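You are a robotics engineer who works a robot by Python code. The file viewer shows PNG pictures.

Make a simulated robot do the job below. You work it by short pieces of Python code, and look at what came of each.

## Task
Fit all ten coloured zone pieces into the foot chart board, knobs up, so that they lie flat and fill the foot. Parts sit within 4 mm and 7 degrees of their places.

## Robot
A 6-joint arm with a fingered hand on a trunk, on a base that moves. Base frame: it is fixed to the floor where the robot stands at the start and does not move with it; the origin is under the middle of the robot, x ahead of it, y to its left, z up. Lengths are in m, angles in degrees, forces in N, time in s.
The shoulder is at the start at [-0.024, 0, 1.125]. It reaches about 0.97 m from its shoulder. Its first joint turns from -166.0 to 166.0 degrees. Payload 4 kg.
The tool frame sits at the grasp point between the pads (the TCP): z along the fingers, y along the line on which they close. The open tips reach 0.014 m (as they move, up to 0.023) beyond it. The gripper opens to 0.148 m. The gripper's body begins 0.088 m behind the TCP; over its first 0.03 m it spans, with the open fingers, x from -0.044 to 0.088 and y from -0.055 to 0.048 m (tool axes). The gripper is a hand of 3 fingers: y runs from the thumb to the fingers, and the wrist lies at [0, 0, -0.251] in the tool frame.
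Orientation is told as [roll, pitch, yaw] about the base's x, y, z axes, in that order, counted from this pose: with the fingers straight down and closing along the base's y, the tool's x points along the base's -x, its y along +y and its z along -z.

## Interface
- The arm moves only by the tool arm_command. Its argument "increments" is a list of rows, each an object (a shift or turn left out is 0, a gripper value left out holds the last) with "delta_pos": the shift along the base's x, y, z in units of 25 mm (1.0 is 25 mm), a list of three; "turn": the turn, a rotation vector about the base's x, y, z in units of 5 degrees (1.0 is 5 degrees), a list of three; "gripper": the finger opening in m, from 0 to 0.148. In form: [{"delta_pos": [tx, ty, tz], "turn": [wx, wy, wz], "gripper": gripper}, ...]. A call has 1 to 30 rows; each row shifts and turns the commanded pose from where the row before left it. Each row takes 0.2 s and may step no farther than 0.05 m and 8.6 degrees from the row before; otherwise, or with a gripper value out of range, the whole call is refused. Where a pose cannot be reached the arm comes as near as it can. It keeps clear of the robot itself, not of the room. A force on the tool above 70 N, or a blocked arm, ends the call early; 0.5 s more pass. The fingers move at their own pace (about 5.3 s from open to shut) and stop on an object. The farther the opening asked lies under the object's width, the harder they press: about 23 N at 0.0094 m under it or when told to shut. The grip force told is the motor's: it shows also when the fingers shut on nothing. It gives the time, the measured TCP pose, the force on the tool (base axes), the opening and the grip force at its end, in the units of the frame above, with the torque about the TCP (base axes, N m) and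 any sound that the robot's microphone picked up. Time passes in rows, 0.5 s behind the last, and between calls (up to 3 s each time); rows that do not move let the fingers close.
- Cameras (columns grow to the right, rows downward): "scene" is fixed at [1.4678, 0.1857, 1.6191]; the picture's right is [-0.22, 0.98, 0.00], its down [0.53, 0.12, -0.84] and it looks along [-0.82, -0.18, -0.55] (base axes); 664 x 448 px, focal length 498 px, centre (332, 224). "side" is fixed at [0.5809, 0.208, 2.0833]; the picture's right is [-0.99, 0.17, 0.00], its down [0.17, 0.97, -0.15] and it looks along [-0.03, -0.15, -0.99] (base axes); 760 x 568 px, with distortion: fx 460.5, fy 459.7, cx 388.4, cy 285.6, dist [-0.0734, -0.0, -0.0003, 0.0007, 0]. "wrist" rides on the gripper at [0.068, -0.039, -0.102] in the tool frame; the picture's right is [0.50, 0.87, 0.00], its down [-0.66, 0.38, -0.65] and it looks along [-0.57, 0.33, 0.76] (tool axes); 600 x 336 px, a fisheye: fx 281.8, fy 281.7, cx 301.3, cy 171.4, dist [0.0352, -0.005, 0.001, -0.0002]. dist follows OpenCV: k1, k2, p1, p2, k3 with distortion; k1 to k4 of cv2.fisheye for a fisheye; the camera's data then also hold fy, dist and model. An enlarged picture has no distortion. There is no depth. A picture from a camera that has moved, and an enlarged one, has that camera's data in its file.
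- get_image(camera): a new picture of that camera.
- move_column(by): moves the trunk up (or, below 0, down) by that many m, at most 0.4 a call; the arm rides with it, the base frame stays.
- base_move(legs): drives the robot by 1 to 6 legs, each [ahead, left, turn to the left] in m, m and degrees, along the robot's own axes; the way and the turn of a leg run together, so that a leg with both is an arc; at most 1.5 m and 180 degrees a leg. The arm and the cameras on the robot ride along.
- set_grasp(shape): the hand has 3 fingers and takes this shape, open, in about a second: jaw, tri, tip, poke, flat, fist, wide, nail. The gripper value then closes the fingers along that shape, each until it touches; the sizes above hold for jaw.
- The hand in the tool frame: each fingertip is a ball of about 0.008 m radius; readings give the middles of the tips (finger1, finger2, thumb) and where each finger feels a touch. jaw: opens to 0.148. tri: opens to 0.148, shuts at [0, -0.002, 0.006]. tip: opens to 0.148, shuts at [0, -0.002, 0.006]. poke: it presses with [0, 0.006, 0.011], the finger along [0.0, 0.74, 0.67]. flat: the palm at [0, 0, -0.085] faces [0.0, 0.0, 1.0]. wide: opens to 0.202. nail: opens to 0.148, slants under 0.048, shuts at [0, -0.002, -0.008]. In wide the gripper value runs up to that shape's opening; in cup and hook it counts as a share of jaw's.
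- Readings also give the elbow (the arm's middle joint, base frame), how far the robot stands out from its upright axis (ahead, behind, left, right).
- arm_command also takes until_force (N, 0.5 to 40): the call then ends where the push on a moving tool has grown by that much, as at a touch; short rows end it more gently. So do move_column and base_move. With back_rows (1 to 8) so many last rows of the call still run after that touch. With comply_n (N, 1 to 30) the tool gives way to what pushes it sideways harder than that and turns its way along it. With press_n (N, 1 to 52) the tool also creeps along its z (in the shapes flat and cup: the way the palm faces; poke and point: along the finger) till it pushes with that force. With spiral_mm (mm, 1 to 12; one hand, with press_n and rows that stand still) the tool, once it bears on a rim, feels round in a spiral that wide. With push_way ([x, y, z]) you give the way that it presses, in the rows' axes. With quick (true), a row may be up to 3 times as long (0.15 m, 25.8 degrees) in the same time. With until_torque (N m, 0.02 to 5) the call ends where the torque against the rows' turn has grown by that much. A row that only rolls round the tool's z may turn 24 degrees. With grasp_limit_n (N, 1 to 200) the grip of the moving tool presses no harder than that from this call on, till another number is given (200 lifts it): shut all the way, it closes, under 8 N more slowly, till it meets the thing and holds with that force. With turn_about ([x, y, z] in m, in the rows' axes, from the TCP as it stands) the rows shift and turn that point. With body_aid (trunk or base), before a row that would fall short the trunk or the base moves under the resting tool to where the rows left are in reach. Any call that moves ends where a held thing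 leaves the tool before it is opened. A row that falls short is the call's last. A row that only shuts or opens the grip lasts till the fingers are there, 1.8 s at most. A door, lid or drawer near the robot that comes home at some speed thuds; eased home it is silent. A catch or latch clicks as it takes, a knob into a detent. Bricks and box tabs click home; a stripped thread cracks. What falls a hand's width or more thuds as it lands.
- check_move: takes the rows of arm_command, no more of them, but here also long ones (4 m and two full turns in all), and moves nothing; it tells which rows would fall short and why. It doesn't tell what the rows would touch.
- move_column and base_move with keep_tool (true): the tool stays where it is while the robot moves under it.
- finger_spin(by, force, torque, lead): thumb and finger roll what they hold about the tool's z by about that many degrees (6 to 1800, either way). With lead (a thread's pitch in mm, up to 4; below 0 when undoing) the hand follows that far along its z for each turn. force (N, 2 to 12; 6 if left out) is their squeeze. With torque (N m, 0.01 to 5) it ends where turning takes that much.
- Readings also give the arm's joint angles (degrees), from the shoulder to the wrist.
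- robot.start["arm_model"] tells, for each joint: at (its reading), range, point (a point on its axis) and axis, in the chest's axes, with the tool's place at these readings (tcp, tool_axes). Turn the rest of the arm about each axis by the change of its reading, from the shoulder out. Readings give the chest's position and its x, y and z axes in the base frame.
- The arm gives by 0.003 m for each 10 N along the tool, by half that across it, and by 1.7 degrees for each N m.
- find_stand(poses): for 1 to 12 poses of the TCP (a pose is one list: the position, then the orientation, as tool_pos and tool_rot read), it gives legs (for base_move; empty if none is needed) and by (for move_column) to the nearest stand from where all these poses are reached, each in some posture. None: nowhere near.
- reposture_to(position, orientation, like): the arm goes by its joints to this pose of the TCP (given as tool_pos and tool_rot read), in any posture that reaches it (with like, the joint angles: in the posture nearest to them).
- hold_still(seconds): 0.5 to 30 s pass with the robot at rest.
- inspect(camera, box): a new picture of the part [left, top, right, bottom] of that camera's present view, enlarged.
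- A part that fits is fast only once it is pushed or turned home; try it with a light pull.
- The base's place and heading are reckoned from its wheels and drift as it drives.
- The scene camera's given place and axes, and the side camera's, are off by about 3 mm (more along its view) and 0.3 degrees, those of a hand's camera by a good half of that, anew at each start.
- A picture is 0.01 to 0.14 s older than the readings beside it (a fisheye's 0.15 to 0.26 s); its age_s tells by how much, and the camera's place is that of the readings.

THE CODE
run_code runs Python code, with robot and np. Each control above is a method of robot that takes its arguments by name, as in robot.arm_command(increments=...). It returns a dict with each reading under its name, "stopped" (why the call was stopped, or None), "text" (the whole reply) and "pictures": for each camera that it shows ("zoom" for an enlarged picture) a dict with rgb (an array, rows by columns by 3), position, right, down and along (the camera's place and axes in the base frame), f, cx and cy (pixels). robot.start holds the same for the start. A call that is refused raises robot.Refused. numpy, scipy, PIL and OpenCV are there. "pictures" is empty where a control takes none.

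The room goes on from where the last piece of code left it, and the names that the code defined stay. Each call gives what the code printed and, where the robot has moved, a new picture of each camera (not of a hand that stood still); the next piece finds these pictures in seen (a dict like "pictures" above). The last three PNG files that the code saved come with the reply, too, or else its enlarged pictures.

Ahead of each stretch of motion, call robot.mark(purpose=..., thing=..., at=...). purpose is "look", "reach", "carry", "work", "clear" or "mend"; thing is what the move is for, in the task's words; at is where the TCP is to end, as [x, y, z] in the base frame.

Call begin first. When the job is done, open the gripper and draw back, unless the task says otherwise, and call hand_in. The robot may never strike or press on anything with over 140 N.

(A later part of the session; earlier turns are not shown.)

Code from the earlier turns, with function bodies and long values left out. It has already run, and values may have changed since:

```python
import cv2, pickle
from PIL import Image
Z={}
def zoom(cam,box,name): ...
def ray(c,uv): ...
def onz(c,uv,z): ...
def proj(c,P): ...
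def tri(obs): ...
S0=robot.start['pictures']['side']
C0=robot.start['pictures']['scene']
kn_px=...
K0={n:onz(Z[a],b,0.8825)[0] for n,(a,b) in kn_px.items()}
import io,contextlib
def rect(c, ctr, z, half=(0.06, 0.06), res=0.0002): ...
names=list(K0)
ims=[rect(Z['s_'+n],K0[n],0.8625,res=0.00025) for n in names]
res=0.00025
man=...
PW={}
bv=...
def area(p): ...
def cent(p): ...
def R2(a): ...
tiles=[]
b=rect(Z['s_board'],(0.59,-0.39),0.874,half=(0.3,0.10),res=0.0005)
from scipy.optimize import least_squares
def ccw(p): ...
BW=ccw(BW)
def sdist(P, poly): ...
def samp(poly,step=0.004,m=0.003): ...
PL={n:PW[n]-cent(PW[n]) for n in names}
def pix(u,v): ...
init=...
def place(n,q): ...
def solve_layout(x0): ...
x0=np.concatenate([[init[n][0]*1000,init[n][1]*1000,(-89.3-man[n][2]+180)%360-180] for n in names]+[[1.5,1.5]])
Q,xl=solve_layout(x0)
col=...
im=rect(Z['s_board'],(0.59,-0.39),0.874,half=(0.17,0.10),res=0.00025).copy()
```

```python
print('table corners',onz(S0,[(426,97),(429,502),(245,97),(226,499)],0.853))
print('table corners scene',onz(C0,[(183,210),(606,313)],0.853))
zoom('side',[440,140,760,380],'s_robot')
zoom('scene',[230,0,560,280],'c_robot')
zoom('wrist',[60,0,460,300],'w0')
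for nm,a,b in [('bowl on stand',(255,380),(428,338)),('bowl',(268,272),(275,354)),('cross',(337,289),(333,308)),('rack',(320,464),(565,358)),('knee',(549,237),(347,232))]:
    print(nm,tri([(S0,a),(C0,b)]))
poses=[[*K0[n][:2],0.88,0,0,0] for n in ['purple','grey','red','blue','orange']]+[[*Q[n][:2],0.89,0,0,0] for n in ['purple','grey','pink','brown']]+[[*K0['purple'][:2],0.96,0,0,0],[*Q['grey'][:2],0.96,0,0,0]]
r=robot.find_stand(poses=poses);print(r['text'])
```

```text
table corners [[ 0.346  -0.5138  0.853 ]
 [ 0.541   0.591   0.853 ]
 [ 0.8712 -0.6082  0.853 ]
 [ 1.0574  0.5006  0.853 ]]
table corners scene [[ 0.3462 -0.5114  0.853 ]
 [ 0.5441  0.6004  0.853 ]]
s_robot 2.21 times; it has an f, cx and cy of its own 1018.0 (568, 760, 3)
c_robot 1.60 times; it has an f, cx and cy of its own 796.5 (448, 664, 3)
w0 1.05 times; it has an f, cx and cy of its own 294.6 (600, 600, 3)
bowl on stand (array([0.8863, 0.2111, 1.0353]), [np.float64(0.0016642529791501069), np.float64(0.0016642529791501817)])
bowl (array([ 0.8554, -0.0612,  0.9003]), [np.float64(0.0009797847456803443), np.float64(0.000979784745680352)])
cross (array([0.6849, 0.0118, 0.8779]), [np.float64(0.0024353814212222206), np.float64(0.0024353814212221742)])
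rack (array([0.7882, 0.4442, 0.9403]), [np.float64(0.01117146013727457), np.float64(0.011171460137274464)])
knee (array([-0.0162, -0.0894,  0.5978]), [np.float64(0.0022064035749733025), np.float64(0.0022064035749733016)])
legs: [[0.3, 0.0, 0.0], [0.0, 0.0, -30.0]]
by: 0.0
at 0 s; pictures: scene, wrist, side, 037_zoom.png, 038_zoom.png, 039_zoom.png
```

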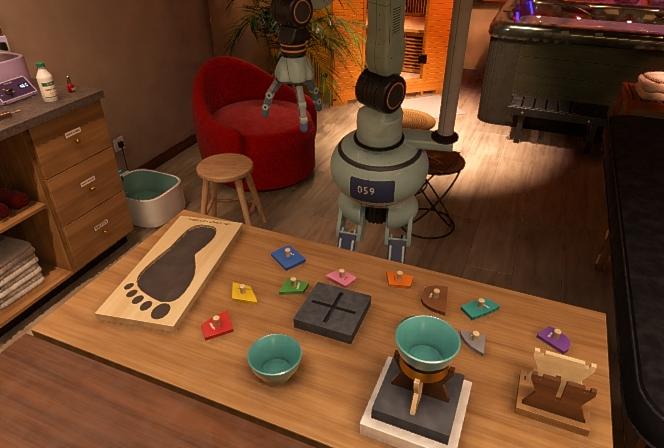

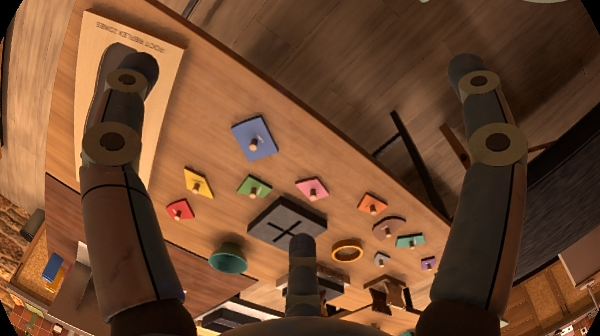

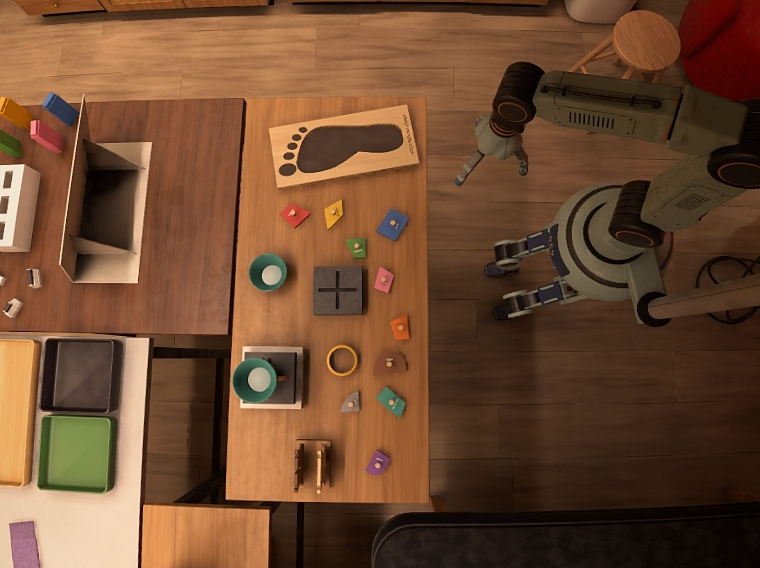

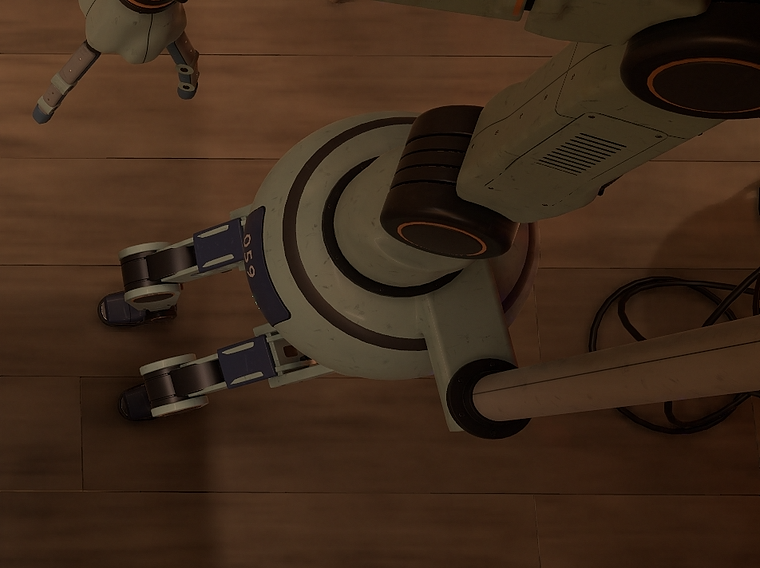

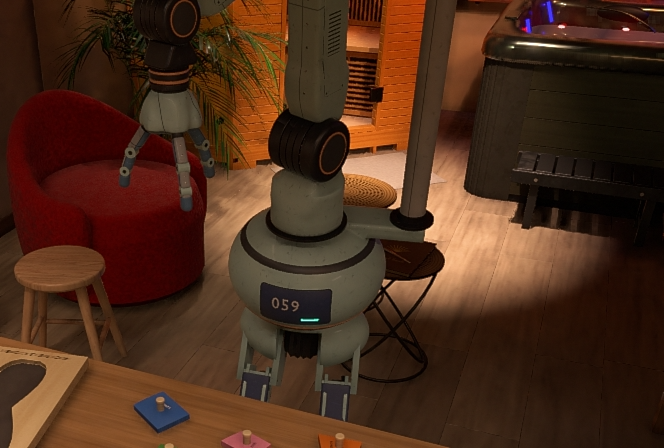

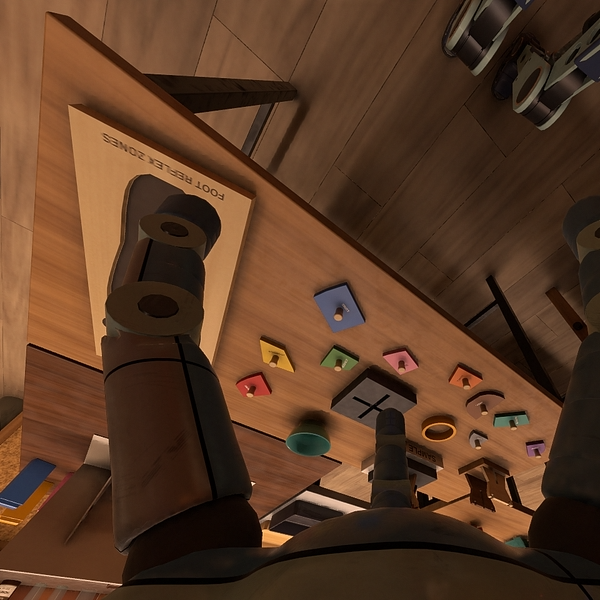

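```python
from scipy.spatial.transform import Rotation as Rot
AM=robot.start['arm_model']
R0=np.diag([-1.,1,-1])
def toolR(rpy): return Rot.from_euler('xyz',rpy,degrees=True).as_matrix()@R0
def fk(q,cp,ca):
    R=np.eye(3);t=np.zeros(3);pts=[]
    for i in range(7):
        ax=np.array(AM['axis'][i]);p=np.array(AM['point'][i])
        pts.append(R@p+t)
        if np.linalg.norm(ax)<.5: continue
        Ri=Rot.from_rotvec(ax/np.linalg.norm(ax)*np.radians(q[i]-AM['at'][i])).as_matrix()
        t=t+R@(p-Ri@p);R=R@Ri
    C=np.array(ca).T
    return cp+C@(R@np.array(AM['tcp'])+t),C@R@np.array(AM['tool_axes']).T,[cp+C@p for p in pts]
cp0=np.array(robot.start['chest position']);ca0=np.array(robot.start['chest axes'])
print(fk(AM['at'],cp0,ca0)[:2])
def ik(p,yaw,cp,ca,q0=None):
    q0=np.array(AM['at'] if q0 is None else q0,float);Rt=toolR([0,0,yaw]);idx=[0,1,3,4,5,6]
    def f(x):
        q=q0.copy();q[idx]=x;a,R,_=fk(q,cp,ca)
        return np.r_[(a-p)*1000,Rot.from_matrix(R@Rt.T).as_rotvec()*300]
    s=least_squares(f,q0[idx]);q=q0.copy();q[idx]=s.x
    return q,np.linalg.norm(s.fun)
print('body front',onz(Z['s_robot'],[(246,270),(330,372),(320,135)],0.85))
for d in (0.22,0.26):
    print('d',d)
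    for n in names:
        a=ik(np.r_[K0[n][:2],0.88],0,cp0+[d,0,0],ca0);b=ik(np.r_[Q[n][:2],0.89],0,cp0+[d,0,0],ca0)
        print(n,a[0].round(0),round(a[1],1),b[0].round(0),round(b[1],1))
```

```text
(array([ 0.2999, -0.1747,  1.152 ]), array([[-1.    ,  0.0001,  0.0001],
       [ 0.    ,  1.    , -0.0002],
       [-0.0001, -0.0002, -1.    ]]))
body front [[ 0.0923  0.0016  0.85  ]
 [ 0.0195  0.1434  0.85  ]
 [-0.039  -0.1536  0.85  ]]
d 0.22
red [  21.   46.    0.   76.    4.   51. -113.] 0.0 [  38.   41.    0.   86.    6.   47. -133.] 0.0
yellow [  24.   33.    0.  103.    5.   37. -118.] 0.0 [  44.   38.    0.   94.    8.   43. -140.] 0.0
green [  13.   25.    0.  120.    4.   28. -107.] 0.0 [  48.   42.    0.   87.    8.   47. -143.] 0.0
blue [  25.   19.    0.  136.   10.   19. -124.] 0.0 [  44.   46.    0.   77.    7.   52. -138.] 0.0
pink [ -1.  19.   0. 132.  -0.  21. -89.] 0.0 [  38.   50.    0.   67.    6.   57. -131.] 0.0
orange [-23.  20.   0. 131.  -8.  21. -60.] 0.0 [  52.   37.    0.   98.    9.   41. -149.] 0.0
brown [-31.  28.   0. 116.  -8.  30. -53.] 0.0 [  56.   32.    0.  109.   11.   35. -155.] 0.0
grey [-32.  43.   0.  84.  -6.  47. -54.] 0.0 [  42.   53.    0.   62.    6.   59. -134.] 0.0
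teal [-40.  35.   0. 102.  -8.  37. -44.] 0.0 [  49.   33.    0.  105.   10.   37. -147.] 0.0
purple [-46.  55.   0.  62.  -6.  58. -41.] 0.0 [  35.   47.    0.   73.    5.   54. -128.] 0.0
d 0.26
red [  22.   41.    0.   86.    4.   46. -115.] 0.0 [  41.   38.    0.   94.    7.   43. -136.] 0.0
yellow [  26.   30.    0.  111.    6.   33. -121.] 0.0 [  47.   35.    0.  101.    9.   39. -144.] 0.0
green [  15.   22.    0.  127.    5.   24. -109.] 0.0 [  51.   39.    0.   93.    9.   43. -147.] 0.0
blue [  28.   16.    0.  142.   14.   15. -131.] 0.0 [  47.   43.    0.   85.    8.   47. -141.] 0.0
pink [ -1.  16.   0. 139.  -0.  17. -89.] 0.0 [  40.   46.    0.   77.    6.   52. -134.] 0.0
orange [-25.  18.   0. 138. -11.  18. -55.] 0.0 [  56.   35.    0.  103.   10.   38. -154.] 0.0
brown [-34.  25.   0. 123. -10.  26. -48.] 0.0 [  60.   30.    0.  113.   12.   33. -160.] 0.0
grey [-34.  39.   0.  92.  -6.  43. -51.] 0.0 [  44.   48.    0.   72.    7.   54. -138.] 0.0
teal [-43.  32.   0. 109.  -9.  34. -40.] 0.0 [  53.   31.    0.  110.   11.   35. -152.] 0.0
purple [-49.  50.   0.  71.  -7.  54. -37.] 0.0 [  37.   43.    0.   83.    6.   49. -131.] 0.0
at 0 s; pictures: none, as the robot has not moved
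```

```python
W0=robot.start['pictures']['wrist']
with contextlib.redirect_stdout(io.StringIO()):
    zoom('wrist',[160,105,300,235],'w0a');zoom('wrist',[285,160,445,280],'w0b')
robot.mark(purpose='reach',thing='brown HEEL zone piece',at=[0.518,-0.174,1.154])
r=robot.base_move(legs=[[0.22,0,0]]);print(r['text']);last=r
Image.fromarray(np.hstack([Z['w0a']['rgb'],Z['w0b']['rgb']])).save('w.png')
```

```text
t: 2.0
tool_pos: [0.5256, -0.1743, 1.1535]
tool_rot: [0.0, -0.1, 0.1]
wrist_force: [0.9, 0.5, 0.6]
moment: [-0.03, 0.03, 0.02]
gripper_width: 0.1478
grasp_force: 0.0
shape: jaw
fingertips: [[0.0716, 0.0402, 0.0056], [-0.0704, 0.0409, 0.0056], [-0.0003, -0.0823, 0.0059]]
joint angles: [31.6, -7.4, 0.0, 113.2, 4.3, 67.7, -123.0]
elbow: [0.2398, 0.0038, 1.4954]
trunk travel left (down, up): [-0.275, 0.042]
robot x, y, heading: [0.2253, 0.0019, 0.1]
stands out: [0.382, 0.278, 0.349, 0.265]
chest position: [0.1717, 0.0007, 1.1305]
chest axes: [[0.9911, 0.0016, -0.133], [-0.0016, 1.0, 0.0], [0.133, 0.0002, 0.9911]]
at 2 s; pictures: scene, wrist, side, w.png
```

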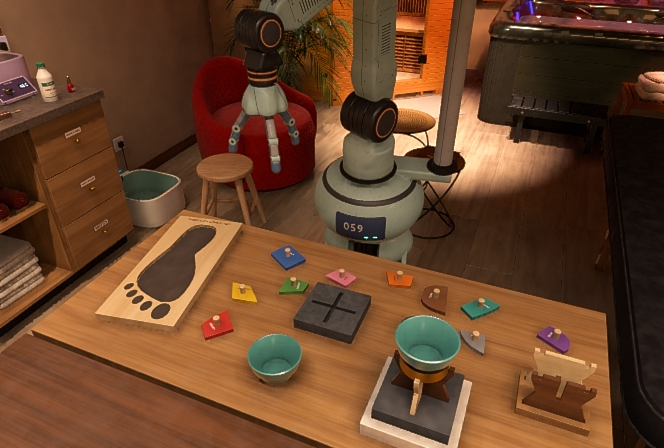

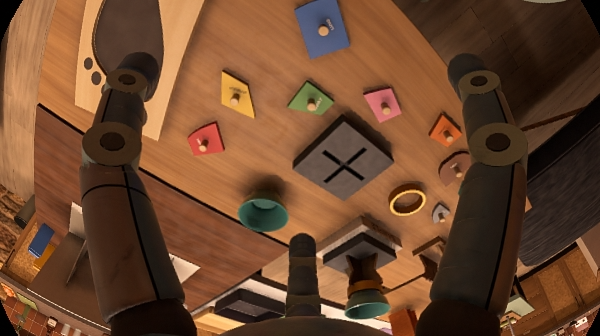

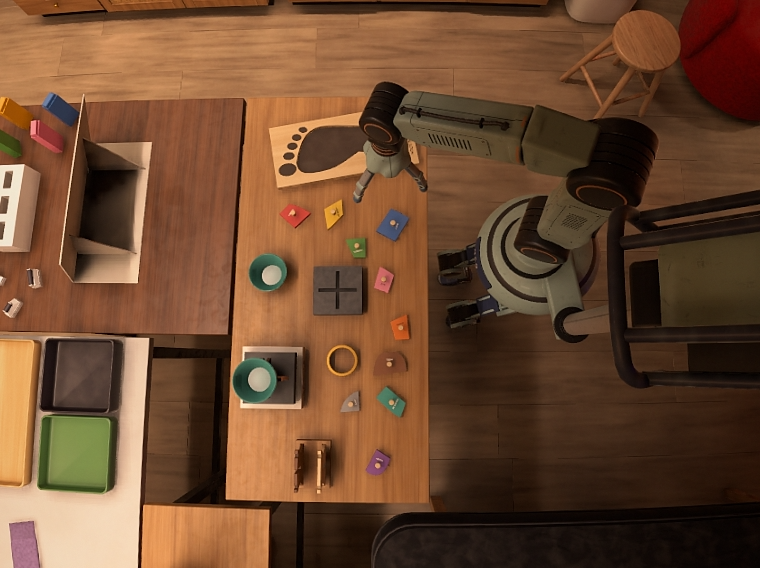

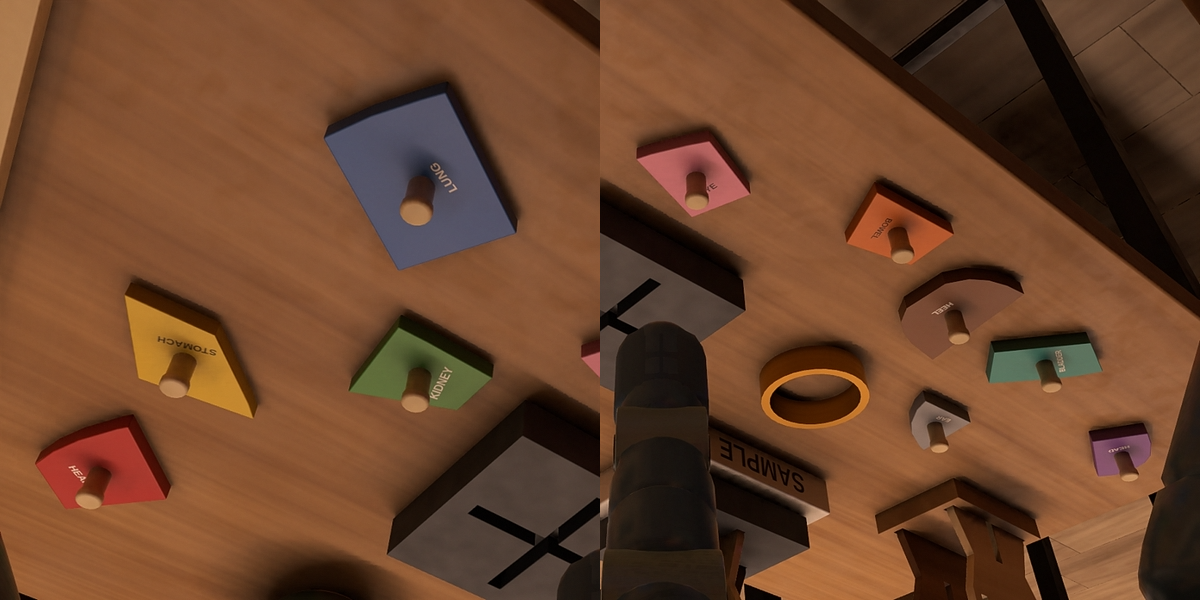

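```python
def qzoom(cam,box,name):
    r=robot.inspect(camera=cam,box=[int(b) for b in box]);Z[name]=r['pictures']['zoom'];return Z[name]
W1=robot.get_image(camera='wrist')['pictures']['wrist']
print({a:b for a,b in W1.items() if a!='rgb'})
print({a:b for a,b in seen['wrist'].items() if a!='rgb'})
qzoom('wrist',[275,0,405,130],'w1a');qzoom('wrist',[165,55,285,175],'w1b');qzoom('wrist',[375,100,495,230],'w1c');qzoom('wrist',[70,0,210,145],'w1d')
print({a:b for a,b in Z['w1a'].items() if a!='rgb'})
def p3(p,z): return np.c_[p,np.full(len(p),z)]
def draw(c,items,im=None):
    im=c['rgb'].copy() if im is None else im
    for P,cl in items:
        if ((P-c['position'])@c['along']).min()<0.01: continue
        uv=proj(c,P)
        if np.abs(uv).max()>2e4: continue
        cv2.polylines(im,[np.round(uv*16).astype(np.int32)],True,cl,1,cv2.LINE_AA,4)
    return im
it=[(p3(PW[n],0.8625),(0,255,0)) for n in names]+[(p3(BW,0.874),(0,255,255))]
o=[draw(Z[k],it) for k in ['w1a','w1b','w1c','w1d']]
Image.fromarray(np.vstack([np.hstack(o[:2]),np.hstack(o[2:])])).save('w.png')
```

```text
{'position': array([ 0.4584, -0.2127,  1.254 ]), 'right': array([-0.5009,  0.8655,  0.0002]), 'down': array([0.6556, 0.3794, 0.6529]), 'along': array([ 0.565 ,  0.3272, -0.7575]), 'f': 281.8, 'cx': 301.3, 'cy': 171.4, 'fy': 281.7, 'dist': array([ 0.0352, -0.005 ,  0.001 , -0.0002]), 'model': 'fisheye', 'age_s': 0.223}
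{'position': array([ 0.4584, -0.2127,  1.254 ]), 'right': array([-0.5009,  0.8655,  0.0002]), 'down': array([0.6556, 0.3794, 0.6529]), 'along': array([ 0.565 ,  0.3272, -0.7575]), 'f': 281.8, 'cx': 301.3, 'cy': 171.4, 'fy': 281.7, 'dist': array([ 0.0352, -0.005 ,  0.001 , -0.0002]), 'model': 'fisheye', 'age_s': 0.223}
{'position': array([ 0.4584, -0.2127,  1.254 ]), 'right': array([-0.5009,  0.8655,  0.0002]), 'down': array([0.6556, 0.3794, 0.6529]), 'along': array([ 0.565 ,  0.3272, -0.7575]), 'f': 1049.2, 'cx': 126.6, 'cy': 755.4, 'age_s': 0.223}
at 2 s; pictures: w.png
```

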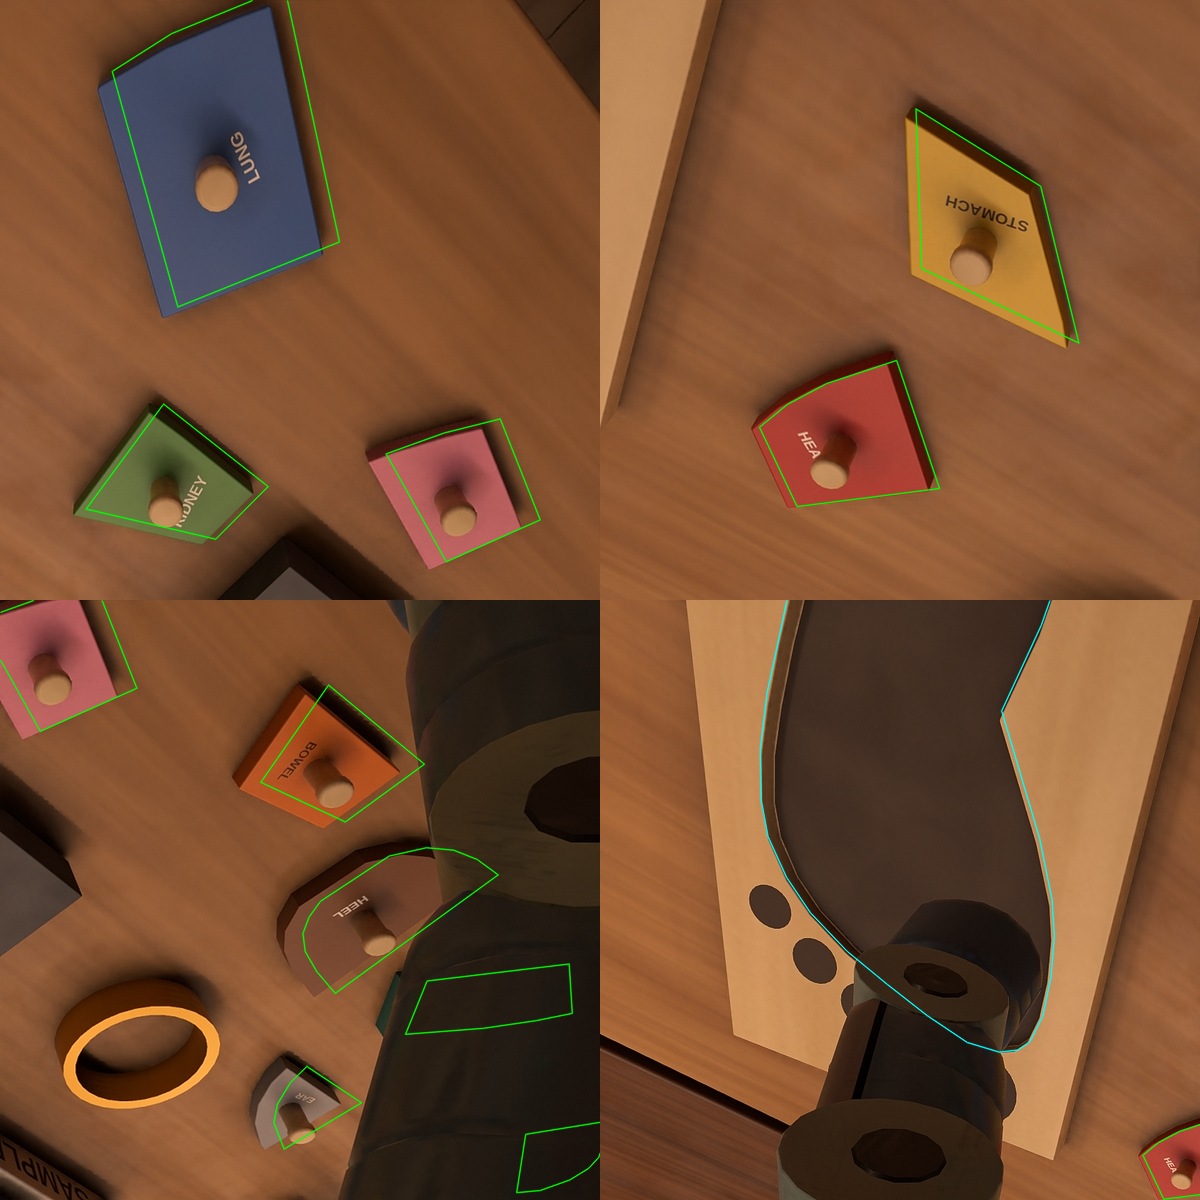

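```python
def corr(c,d):
    # d: 6-vector, shift (mm) and turn (deg) in the camera's own axes
    A=np.stack([c['right'],c['down'],c['along']],1)
    U,_,Vt=np.linalg.svd(A);A=U@Vt
    B=A@Rot.from_rotvec(np.radians(d[3:6])).as_matrix()
    o=dict(c);o['position']=c['position']+A@d[:3]/1000;o['right'],o['down'],o['along']=B.T
    return o
def drift(c,d):
    Rz=Rot.from_euler('z',d[2],degrees=True).as_matrix();o=dict(c)
    o['position']=Rz@(c['position']-[0.22,0,0])+[0.22+d[0]/1000,d[1]/1000,0]
    for k in('right','down','along'):o[k]=Rz@c[k]
    return o
obsl={'w1a':{'blue':[(98,89),(273,14),(324,254),(163,318)],'green':[(155,411),(254,492),(204,544),(73,514)],'pink':[(369,461),(483,428),(522,528),(429,569)]},
'w1b':{'yellow':[(306,119),(430,194),(467,347),(312,274)],'red':[(152,431),(288,363),(330,489),(189,507)]},
'w1c':{'orange':[(240,183),(305,89),(400,168),(324,227)]},
'w0a':{'blue':[(326,138),(447,92),(517,231),(400,269)],'yellow':[(125,292),(211,333),(253,417),(133,376)],'green':[(400,327),(493,376),(458,410),(349,391)],'red':[(36,461),(130,430),(167,499),(66,509)]},
'cA':{'red':[(60,412),(232,356),(195,244)],'yellow':[(227,75),(226,171),(376,193)],'green':[(506,132)]},
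'cB':{'blue':[(159,218),(67,129),(178,78),(277,163)],'pink':[(397,264),(517,322),(584,275)]}}
OB=[];P0={}
for v,dd in obsl.items():
    for n,L in dd.items():
        for uv in L:
            i=int(np.argmin(np.linalg.norm(proj(Z[v],p3(PW[n],0.8625))-uv,axis=1)))
            OB.append((v,(n,i),uv))
            if (n,i) not in P0:
                P0[(n,i)]=(PW[n][i],0);OB.append(('s_'+n,(n,i),proj(Z['s_'+n],p3(PW[n],0.8625))[i]))
for n,(a,b) in kn_px.items(): P0[(n,'k')]=(K0[n][:2],1);OB.append((a,(n,'k'),b))
for v,n,uv in [('w1a','blue',(216,189)),('w1a','green',(165,511)),('w1a','pink',(458,519)),('w1b','yellow',(371,267)),('w1b','red',(229,472)),('w1c','orange',(334,193)),('w1c','brown',(378,344)),('w1c','grey',(302,535)),
 ('w0a','blue',(416,211)),('w0a','yellow',(174,386)),('w0a','green',(415,401)),('w0a','red',(89,499)),('w0b','pink',(95,200)),('w0b','orange',(303,256)),('w0b','brown',(359,337)),('w0b','teal',(451,386)),('w0b','grey',(339,447)),('w0b','purple',(530,476)),
 ('cA','red',(129,289)),('cA','yellow',(286,96)),('cA','green',(593,54)),('cB','blue',(167,108)),('cB','pink',(494,233))]: OB.append((v,(n,'k'),uv))
for key,L in {'notch':[('sF',(445,315)),('c_boardL',(479,31)),('w1d',(400,120))],'c1':[('sF',(731,32)),('c_boardR',(227,37))],'c2':[('sA',(47,48)),('cF',(328,418)),('w1d',(454,559))],'c3':[('cF',(56,374)),('w1d',(133,434))]}.items():
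    P0[key]=(onz(Z[L[0][0]],L[0][1],0.874)[0,:2],2)
    for v,uv in L: OB.append((v,key,uv))
keys=list(P0)
def cams(x):
    def g(v):
        c=Z[v]
        if v[0]=='s': return drift(corr(c,x[0:6]),x[18:21])
        if v[0]=='c': return drift(corr(c,x[6:12]),x[18:21])
        if v[:2]=='w0': return drift(corr(c,x[12:18]+x[24:30]),x[18:21])
        return corr(c,x[12:18]+x[30:36])
    return {v:g(v) for v in set(o[0] for o in OB)}
sig=np.r_[3,3,5,.3,.3,.3,3,3,5,.3,.3,.3,1.7,1.7,2.5,.17,.17,.17,5,5,.5,100,100,100,[.7,.7,.7,.07,.07,.07]*2]
def f(x):
    C=cams(x);zs=np.array([0.8625,0.8825,0.874])+x[21:24]/1000;r=[]
    for v,k,uv in OB:
        i=keys.index(k);p=np.r_[P0[k][0]+x[36+2*i:38+2*i]/1000,zs[P0[k][1]]]
        r.append((proj(C[v],p)[0]-uv)/1.0)
    return np.r_[np.ravel(r),x[:36]/sig]
s=least_squares(f,np.zeros(36+2*len(keys)),loss='soft_l1',f_scale=2)
x=s.x;print(x[:18].reshape(3,6),x[18:21],x[21:24],x[24:36]);print('rms',np.sqrt(np.mean(s.fun[:-36]**2)),np.abs(s.fun[:-36]).max())
sd=np.sqrt(np.diag(np.linalg.inv(s.jac.T@s.jac)));print(sd[:40])
for i,k in enumerate(keys):
    if k[1]=='k' or isinstance(k,str): print(k,x[36+2*i:38+2*i])
xba=x.copy()
```

```text
[[ 0.1178  0.4304 -1.3773 -0.025  -0.025   0.1432]
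 [-1.2565  1.9748  1.6026 -0.1174 -0.1307 -0.0544]
 [ 0.2845  0.214  -0.9718 -0.0219  0.1192 -0.0183]] [ 6.8013  1.2961 -0.0525] [-5.2076 -6.0145 -6.8284] [ 0.0146 -0.1027  0.2557  0.0692 -0.0078 -0.0182  0.0335  0.1393 -0.3355 -0.0744  0.0274  0.0151]
rms 0.9399083269243771 5.726754150590068
[2.4767 2.4795 3.3104 0.1294 0.1209 0.1166 2.4096 2.3505 3.8699 0.0807 0.1044 0.0916 1.5671 1.6542 2.0062 0.0954 0.0944 0.0984 1.3672 1.2653 0.1079 2.4275
 2.3841 2.4885 0.6859 0.6581 0.6494 0.0687 0.0615 0.063  0.6946 0.659  0.6607 0.0723 0.0641 0.0647 2.0084 1.8804 2.0613 1.884 ]
('red', 'k') [ 7.5247 -1.4093]
('yellow', 'k') [ 7.2146 -0.9831]
('green', 'k') [ 7.5147 -0.2798]
('blue', 'k') [6.6866 0.3088]
('pink', 'k') [7.5185 0.318 ]
('orange', 'k') [7.8557 1.5861]
('brown', 'k') [8.6676 1.953 ]
('grey', 'k') [9.4274 2.1647]
('teal', 'k') [8.7111 2.5049]
('purple', 'k') [9.3919 3.3614]
notch [ 6.145  -1.8867]
c1 [ 4.8198 -2.2169]
c2 [ 7.8587 -2.246 ]
c3 [ 6.969  -4.9753]
at 2 s; pictures: none, as the robot has not moved
```

```python
from scipy.interpolate import PchipInterpolator
CMD=np.array([0.5260,-0.1740,1.1530,0.05])  # my record of the commanded x,y,z,yaw
LOG=[]
def smooth_path(wps,r=0.04):
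    # polyline with rounded corners
    wps=[np.array(w,float) for w in wps];out=[wps[0]]
    for a,b,c in zip(wps[:-2],wps[1:-1],wps[2:]):
        la,lc=np.linalg.norm(b-a),np.linalg.norm(c-b)
        ra=min(r,la*(1 if a is wps[0] else .5));rc=min(r,lc*(1 if c is wps[-1] else .5))
        p,q=b+(a-b)*ra/la,b+(c-b)*rc/lc
        for t in np.linspace(0,1,15): out.append((1-t)**2*p+2*t*(1-t)*b+t*t*q)
    out.append(wps[-1]);return np.array(out)
def prof(n,k):
    v=np.minimum(1,np.minimum(np.arange(1,n+1),np.arange(n,0,-1))/(k+1.));v=np.sin(v*np.pi/2)**1.5
    return np.r_[0,np.cumsum(v)/v.sum()]
def plan(wps,yaw,vmax=0.045,wmax=8.0,nmin=2,k=3,r=0.04,lead=0,tail=0,start=None):
    st=CMD if start is None else start
    P=smooth_path([st[:3]]+list(wps),r);s=np.r_[0,np.cumsum(np.linalg.norm(np.diff(P,axis=0),axis=1))]+np.arange(len(P))*1e-12
    n=max(nmin,lead+tail+1)
    while True:
        u=prof(n,k);w=np.r_[np.zeros(lead),prof(n-lead-tail,min(k,2)),np.ones(tail)]
        if np.diff(u).max()*s[-1]<=vmax and np.diff(w).max()*abs(yaw-st[3])<=wmax: break
        n+=1
    return np.stack([np.interp(u*s[-1],s,P[:,i]) for i in range(3)]+[st[3]+w*(yaw-st[3])],1)
def rows_of(T,grip=None):
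    rows=[{'delta_pos':[float(a) for a in d[:3]/0.025],'turn':[0.,0.,float(d[3]/5)]} for d in np.diff(T,axis=0)]
    if grip is not None:
        for i,g in (grip.items() if isinstance(grip,dict) else [(0,grip)]): rows[i]['gripper']=float(g)
    return rows
def brief(r):
    print('t',r['t'],'stop',r['stopped'],'pos',r['tool_pos'],'rot',r['tool_rot'],'cmd',CMD,'F',r['wrist_force'],'M',r['moment'],'w',r['gripper_width'],'g',r['grasp_force'])
    for l in r['text'].split('\n'):
        if l.split(':')[0] not in('t','tool_pos','tool_rot','wrist_force','moment','gripper_width','grasp_force','shape','elbow','robot x, y, heading','stands out','chest position','chest axes'): print('   ',l)
def go(T,grip=None,**kw):
    global CMD,last
    r=robot.arm_command(increments=rows_of(T,grip),**kw);last=r
    CMD=T[-1].copy()
    if r['stopped']:
        CMD[:3]=r['tool_pos'];CMD[3]+=(r['tool_rot'][2]-CMD[3]+180)%360-180
    LOG.append((CMD.copy(),r['tool_pos'],r['tool_rot'],r['stopped']));brief(r);return r
T=plan([[0.5904,0.228,0.98],[0.5904,0.228,0.915]],0,nmin=19,r=0.15)
print(len(T));print(robot.check_move(increments=rows_of(T))['text'])
robot.mark(purpose='reach',thing='brown HEEL zone piece',at=[0.5904,0.228,0.874])
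r=go(T,0.032)
```

```text
20
every row is in reach
fingertips at the last pose, as now bent (base frame): [[0.517, 0.269, 0.909], [0.659, 0.269, 0.909], [0.588, 0.146, 0.909]]
t 6.3 stop None pos [0.5881, 0.2277, 0.9156] rot [0.0, -0.1, 0.1] cmd [0.5904 0.228  0.915  0.    ] F [0.7, 0.6, 0.3] M [-0.03, 0.0, -0.01] w 0.0323 g 0.1
    fingertips: [[0.02, 0.0115, 0.0062], [-0.0198, 0.0121, 0.0053], [0.0006, -0.024, 0.0057]]
    joint angles: [-31.1, 23.8, 0.0, 115.0, -6.9, 34.9, -53.5]
    joints allow a turn about the tool's z of: [220.0, -120.0]
    trunk travel left (down, up): [-0.275, 0.042]
at 6 s; pictures: scene, wrist, side
```

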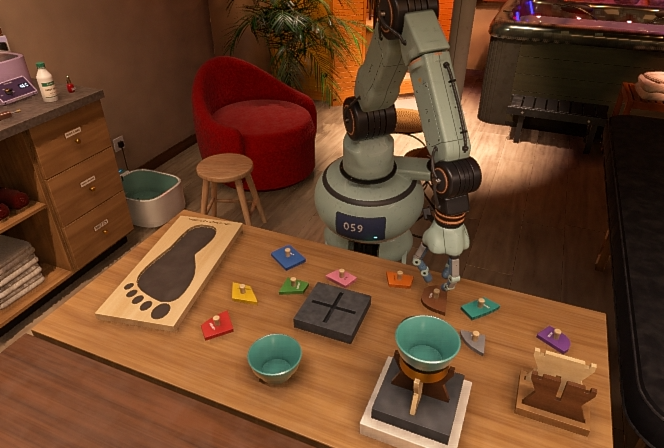

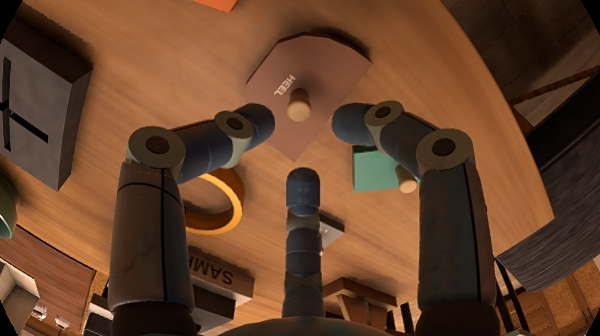

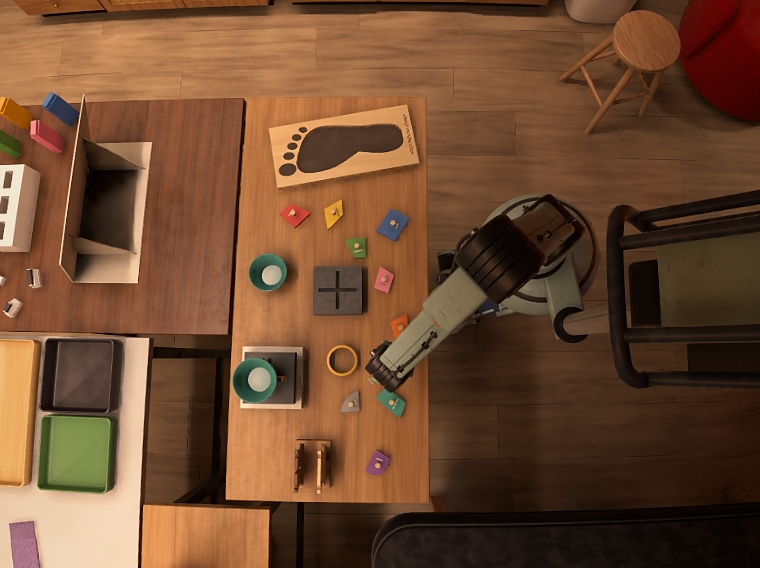

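```python
W2=seen['wrist'];print({a:b for a,b in W2.items() if a!='rgb'})
print(robot.check_move(increments=[{'delta_pos':[0,0,0]}])['text'])
qzoom('wrist',[215,20,395,215],'w2a');qzoom('wrist',[330,120,440,220],'w2b');qzoom('scene',[385,250,495,324],'c2')
def carry_pts(P,z0,z1,cam):
    return onz(drift(corr(Z[cam],xba[0:6]),xba[18:21]),proj(Z[cam],p3(P,z0)),z1)[:,:2]
ZP,ZK,ZB=0.8573,0.8765,0.8672
PR={n:carry_pts(PW[n],0.8625,ZP,'s_'+n) for n in names};BR=carry_pts(BW,0.874,ZB,'s_board')
it=[(p3(PR[n],ZP),(0,255,0)) for n in names]
Image.fromarray(np.hstack([draw(corr(Z[k],xba[12:18]),it) for k in ['w2a','w2b']])).save('w.png')
Image.fromarray(cv2.resize(draw(drift(corr(Z['c2'],xba[6:12]),xba[18:21]),it),None,fx=2,fy=2,interpolation=cv2.INTER_CUBIC)).save('c.png')
```

```text
{'position': array([0.5212, 0.1891, 1.0183]), 'right': array([-0.5028,  0.8644,  0.0009]), 'down': array([0.6551, 0.3803, 0.6529]), 'along': array([ 0.5641,  0.3288, -0.7574]), 'f': 281.8, 'cx': 301.3, 'cy': 171.4, 'fy': 281.7, 'dist': array([ 0.0352, -0.005 ,  0.001 , -0.0002]), 'model': 'fisheye', 'age_s': 0.21}
every row is in reach
fingertips at the last pose, as now bent (base frame): [[0.568, 0.24, 0.909], [0.608, 0.24, 0.909], [0.588, 0.204, 0.909]]
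at 6 s; pictures: scene, wrist, side, w.png, c.png
```

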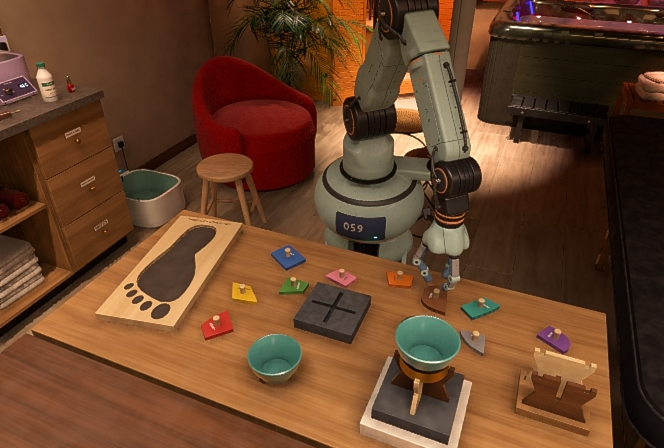

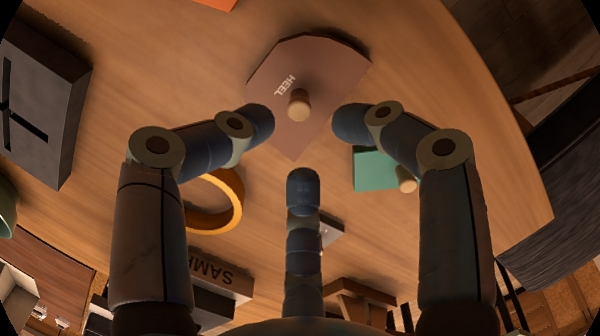

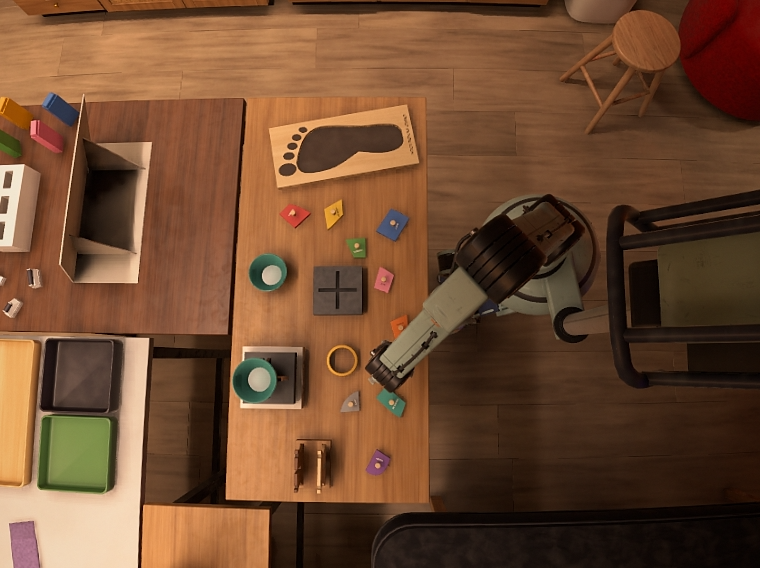

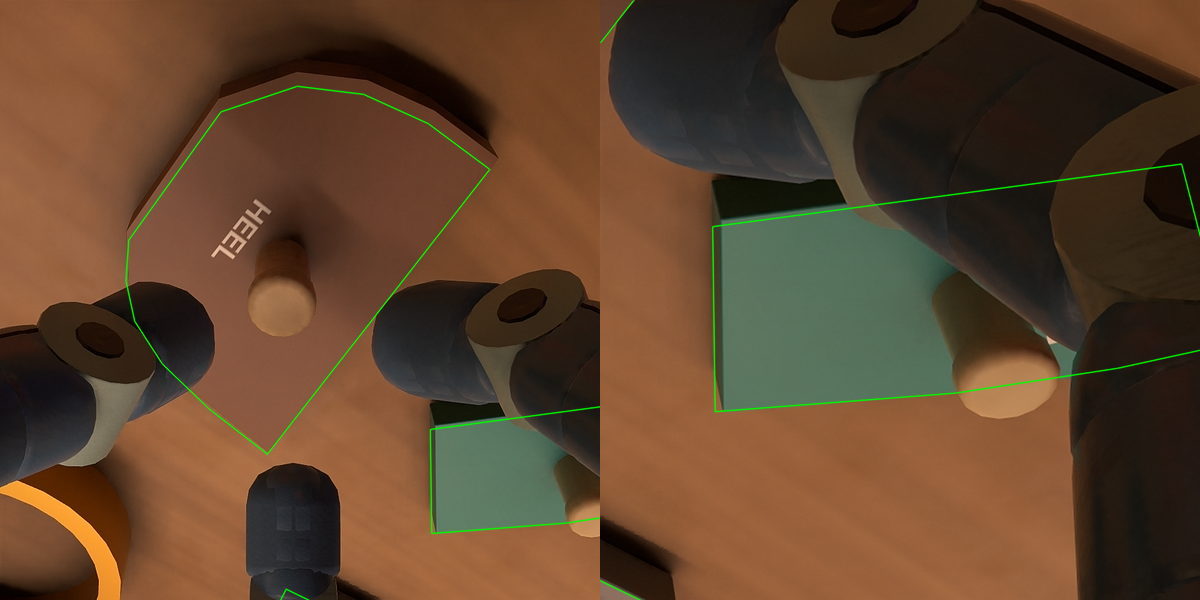

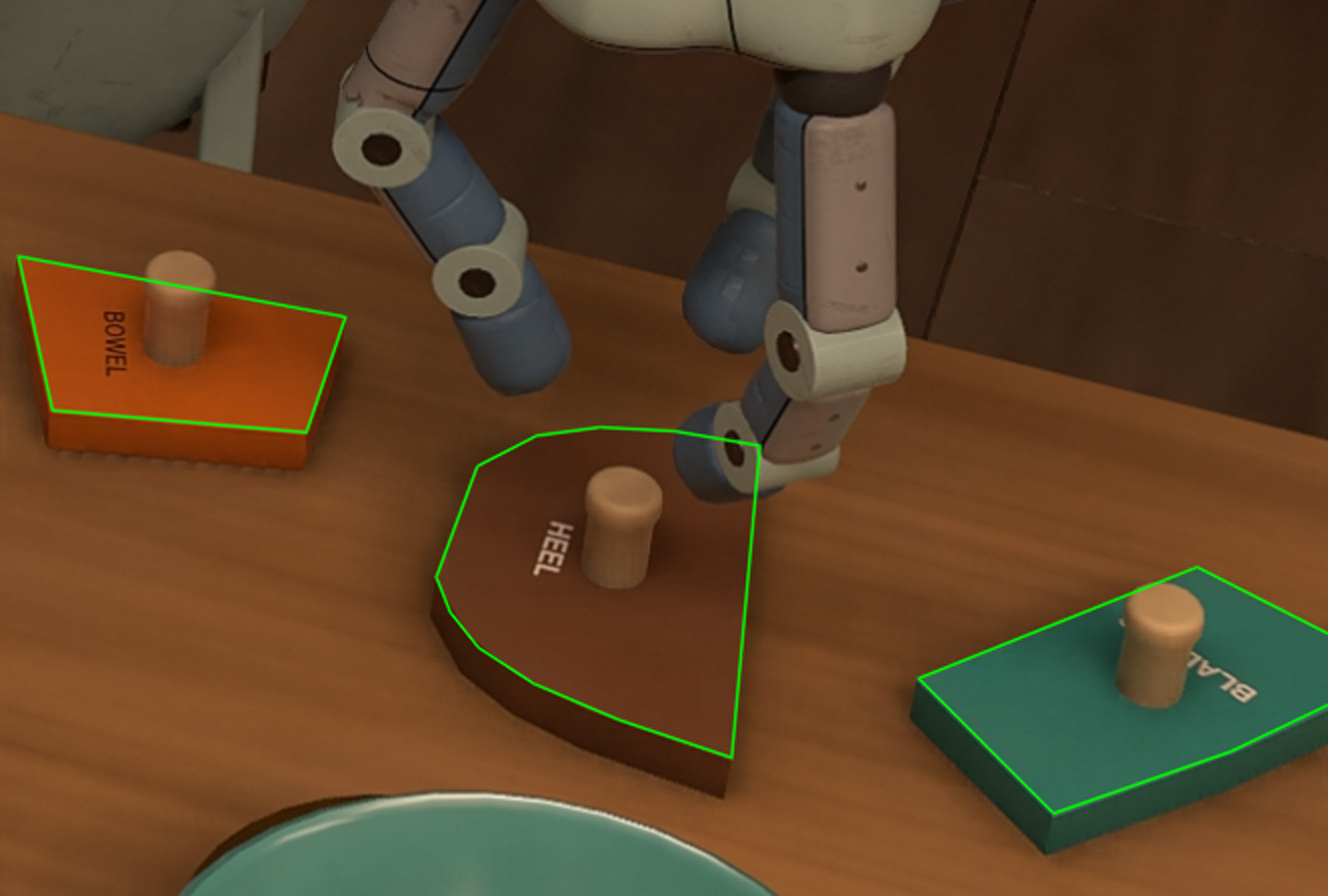

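```python
def addobs(v,n,L,sc=1):
    for uv in L:
        uv=(np.array(uv)+.5)/sc-.5
        c=corr(Z[v],xba[12:18]) if v[0]=='w' else drift(corr(Z[v],xba[6:12]),xba[18:21])
        i=int(np.argmin(np.linalg.norm(proj(c,p3(PR[n],ZP))-uv,axis=1)))
        OB.append((v,(n,i),uv))
        if (n,i) not in P0:
            P0[(n,i)]=(PW[n][i],0);OB.append(('s_'+n,(n,i),proj(Z['s_'+n],p3(PW[n],0.8625))[i]))
addobs('w2a','brown',[(220,98),(297,72),(370,79),(498,159),(268,454),(126,232)])
addobs('w2b','teal',[(122,220),(121,410)])
addobs('c2','brown',[(732,758),(760,446),(437,577),(478,466)],2)
addobs('c2','orange',[(18,256),(346,317),(307,432),(52,410)],2)
addobs('c2','teal',[(919,679),(1197,567),(1055,814)],2)
Z['w2f']=W2;addobs('w2f','orange',[(227.5,12.5)])
OB+=[('w2a',('brown','k'),(282,308)),('w2b',('teal','k'),(406,381)),('c2',('brown','k'),(312,243)),('c2',('orange','k'),(90.3,134.7)),('c2',('teal','k'),(581.7,301.7))]
keys=list(P0)
tl=np.arccos(0.7568);c30,s30=np.cos(np.pi/6),.5
MOUNT={'position':np.array([0.0675,-0.039,-0.102]),'right':np.array([s30,c30,0]),'down':np.array([-c30*np.cos(tl),s30*np.cos(tl),-np.sin(tl)]),'along':np.array([-c30*np.sin(tl),s30*np.sin(tl),np.cos(tl)])}
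def wcam(c,tp,m):
    R=toolR(tp[3:]);M=corr(MOUNT,m);o=dict(c);o['position']=tp[:3]+R@M['position']
    for k in('right','down','along'):o[k]=R@M[k]
    return o
ST0=np.array([[0.2989,-0.1745,1.153,0,-.05,0],[0.5258,-0.174,1.1528,0,-.05,0.08],[0.5887,0.2279,0.9158,0,-.05,0.12]])
U6=np.array([1e-3,1e-3,1e-3,1,1,1])
tips2=np.array(last['fingertips'])
tipobs=[('c2',0,(366.2,150.2)),('c2',1,(362.2,225.2)),('c2',2,(259.7,172.2)),('w2a',1,(293.5,510.5)),('w2a',0,(424,342)),('w2a',2,(162,337))]
def cams(x):
    ST=ST0+x[24:42].reshape(3,6)*U6
    def g(v):
        c=Z[v]
        if v[0]=='s': return drift(corr(c,x[0:6]),x[18:21])
        if v[0]=='c': return drift(corr(c,x[6:12]),x[18:21])
        c=wcam(c,ST[int(v[1])],x[12:18])
        return drift(c,x[18:21]) if v[1]=='0' else c
    return {v:g(v) for v in set(o[0] for o in OB)},ST
sig=np.r_[3,3,5,.3,.3,.3,3,3,5,.3,.3,.3,1.7,1.7,2.5,.17,.17,.17,8,8,.5,100,100,100,[.7,.7,.7,.08,.08,.08]*3,1.5,1.5]
NB=len(sig)
def f(x):
    C,ST=cams(x);zs=np.array([0.8625,0.8825,0.874])+x[21:24]/1000;r=[]
    for v,k,uv in OB:
        i=keys.index(k);p=np.r_[P0[k][0]+x[NB+2*i:NB+2+2*i]/1000,zs[P0[k][1]]]
        r.append((proj(C[v],p)[0]-uv)/(2 if k[1]=='k' else 1.0))
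    for v,i,uv in tipobs:
        t=tips2[i].copy();t[:2]*=1+x[42]/24;t[2]+=x[43]/1000
        r.append((proj(C[v],ST[2,:3]+toolR(ST[2,3:])@t)[0]-uv)/(1.5 if v[0]=='c' else 3))
    return np.r_[np.ravel(r),x[:NB]/sig]
s=least_squares(f,np.zeros(NB+2*len(keys)),loss='soft_l1',f_scale=2)
x=s.x;print(x[:18].reshape(3,6),x[18:21],x[21:24],x[24:42].reshape(3,6),x[42:44]);print('rms',np.sqrt(np.mean(s.fun[:-NB]**2)),np.abs(s.fun[:-NB]).max(),s.fun[-NB-12:-NB])
sd=np.sqrt(np.diag(np.linalg.inv(s.jac.T@s.jac)));print(sd[:24])
for i,k in enumerate(keys):
    if k[1]=='k' or isinstance(k,str): print(k,P0[k][0]+x[NB+2*i:NB+2+2*i]/1000)
xb2=x.copy();C,ST=cams(x);print(ST)
for (v,k,uv),e in zip(OB,s.fun.reshape(-1,2)):
    if np.abs(e).max()>2.5: print(v,k,uv,e)
```

```text
[[ 1.2922 -0.42    0.7724  0.0067 -0.0311  0.0642]
 [-1.056  -0.1236  5.9558 -0.0912 -0.1734 -0.106 ]
 [-1.5251  0.4399 -0.6099 -0.0523  0.2606 -0.101 ]] [ 7.8098 -0.522   0.0764] [-2.3928 -3.2115 -4.083 ] [[ 0.201   0.0833 -0.0719 -0.0529  0.0232 -0.0017]
 [-0.5885 -0.152   0.474   0.0598 -0.0165  0.0253]
 [ 0.5216  0.156  -0.3244  0.0247  0.0068  0.0176]] [1.34   0.1046]
rms 0.8134593351580618 5.589465338549132 [-0.5299  1.5866  0.9741 -1.2531  0.1049 -0.2068  0.4908 -0.1972 -0.0941 -0.1385 -1.0676  0.0387]
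[2.4345 2.2833 2.3153 0.1078 0.1141 0.1088 2.1998 1.6278 2.5583 0.067  0.0955 0.0699 0.3409 0.7974 0.9842 0.0932 0.0907 0.0916 1.1338 1.2394 0.108  1.3583
 1.361  1.4086]
('red', 'k') [ 0.779  -0.2207]
('yellow', 'k') [ 0.671  -0.2052]
('green', 'k') [ 0.6215 -0.0999]
('blue', 'k') [ 0.5156 -0.1462]
('pink', 'k') [0.5661 0.0028]
('orange', 'k') [0.5434 0.1377]
('brown', 'k') [0.5888 0.2253]
('grey', 'k') [0.7038 0.3093]
('teal', 'k') [0.5993 0.3218]
('purple', 'k') [0.6604 0.4718]
notch [ 0.5748 -0.3693]
c1 [ 0.4151 -0.4899]
c2 [ 0.8134 -0.3019]
c3 [ 0.8159 -0.4853]
[[ 0.2991 -0.1744  1.1529 -0.0529 -0.0268 -0.0017]
 [ 0.5252 -0.1742  1.1533  0.0598 -0.0665  0.1053]
 [ 0.5892  0.2281  0.9155  0.0247 -0.0432  0.1376]]
w1a ('blue', 0) (273, 14) [-1.9808 -3.4183]
s_blue ('blue', 0) [486.3396 246.3639] [-0.3258  3.0185]
w1a ('green', 0) (155, 411) [-2.7623  0.6256]
w1c ('orange', 1) (240, 183) [-0.1107  3.3078]
w0a ('yellow', 0) (211, 333) [3.5323 0.6933]
w0a ('yellow', 2) (133, 376) [5.5895 0.719 ]
w0a ('red', 5) (130, 430) [-2.0656 -3.6737]
at 6 s; pictures: none, as the robot has not moved
```

```python
ZP,ZK,ZB=0.860,0.880,0.870
def scam(c): return drift(corr(c,xb2[0:6]),xb2[18:21])
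def ccam(c): return drift(corr(c,xb2[6:12]),xb2[18:21])
MC=xb2[12:18].copy()
PR={n:onz(scam(Z['s_'+n]),proj(Z['s_'+n],p3(PW[n],0.8625)),ZP)[:,:2] for n in names}
BR=onz(scam(Z['s_board']),proj(Z['s_board'],p3(BW,0.874)),ZB)[:,:2]
print(cent(PR['brown']))
g=CMD[:3]+[-0.0004,-0.0028,-0.038]
T=plan([g],0,nmin=5,k=2);T=np.vstack([T,T[-1],T[-1]])
robot.mark(purpose='reach',thing='brown HEEL zone piece',at=[float(a) for a in g])
r=go(T,{5:0.0},grasp_limit_n=10)
qzoom('wrist',[200,45,400,245],'w3a');qzoom('scene',[385,260,495,334],'c3')
```

```text
[0.5889 0.2252]
t 9.2 stop None pos [0.5872, 0.2253, 0.8768] rot [0.0, -0.1, 0.1] cmd [0.59   0.2252 0.877  0.    ] F [-0.4, 0.2, -0.5] M [0.02, -0.01, -0.02] w 0.0067 g 10.1
    mean force: [0.35, 0.15, 0.13]
    fingertips: [[0.0093, 0.006, 0.006], [-0.009, 0.0049, 0.006], [-0.0001, -0.012, 0.0056]]
    touch: [[0.0056, 0.0017, 0.0066], [-0.005, 0.0036, 0.0059], [-0.0007, -0.0066, 0.0065]]
    joint angles: [-30.4, 28.4, 0.0, 115.8, -7.8, 29.5, -53.0]
    joints allow a turn about the tool's z of: [220.0, -120.0]
    trunk travel left (down, up): [-0.275, 0.042]
at 9 s; pictures: scene, wrist, side, 060_zoom.png, 061_zoom.png
```

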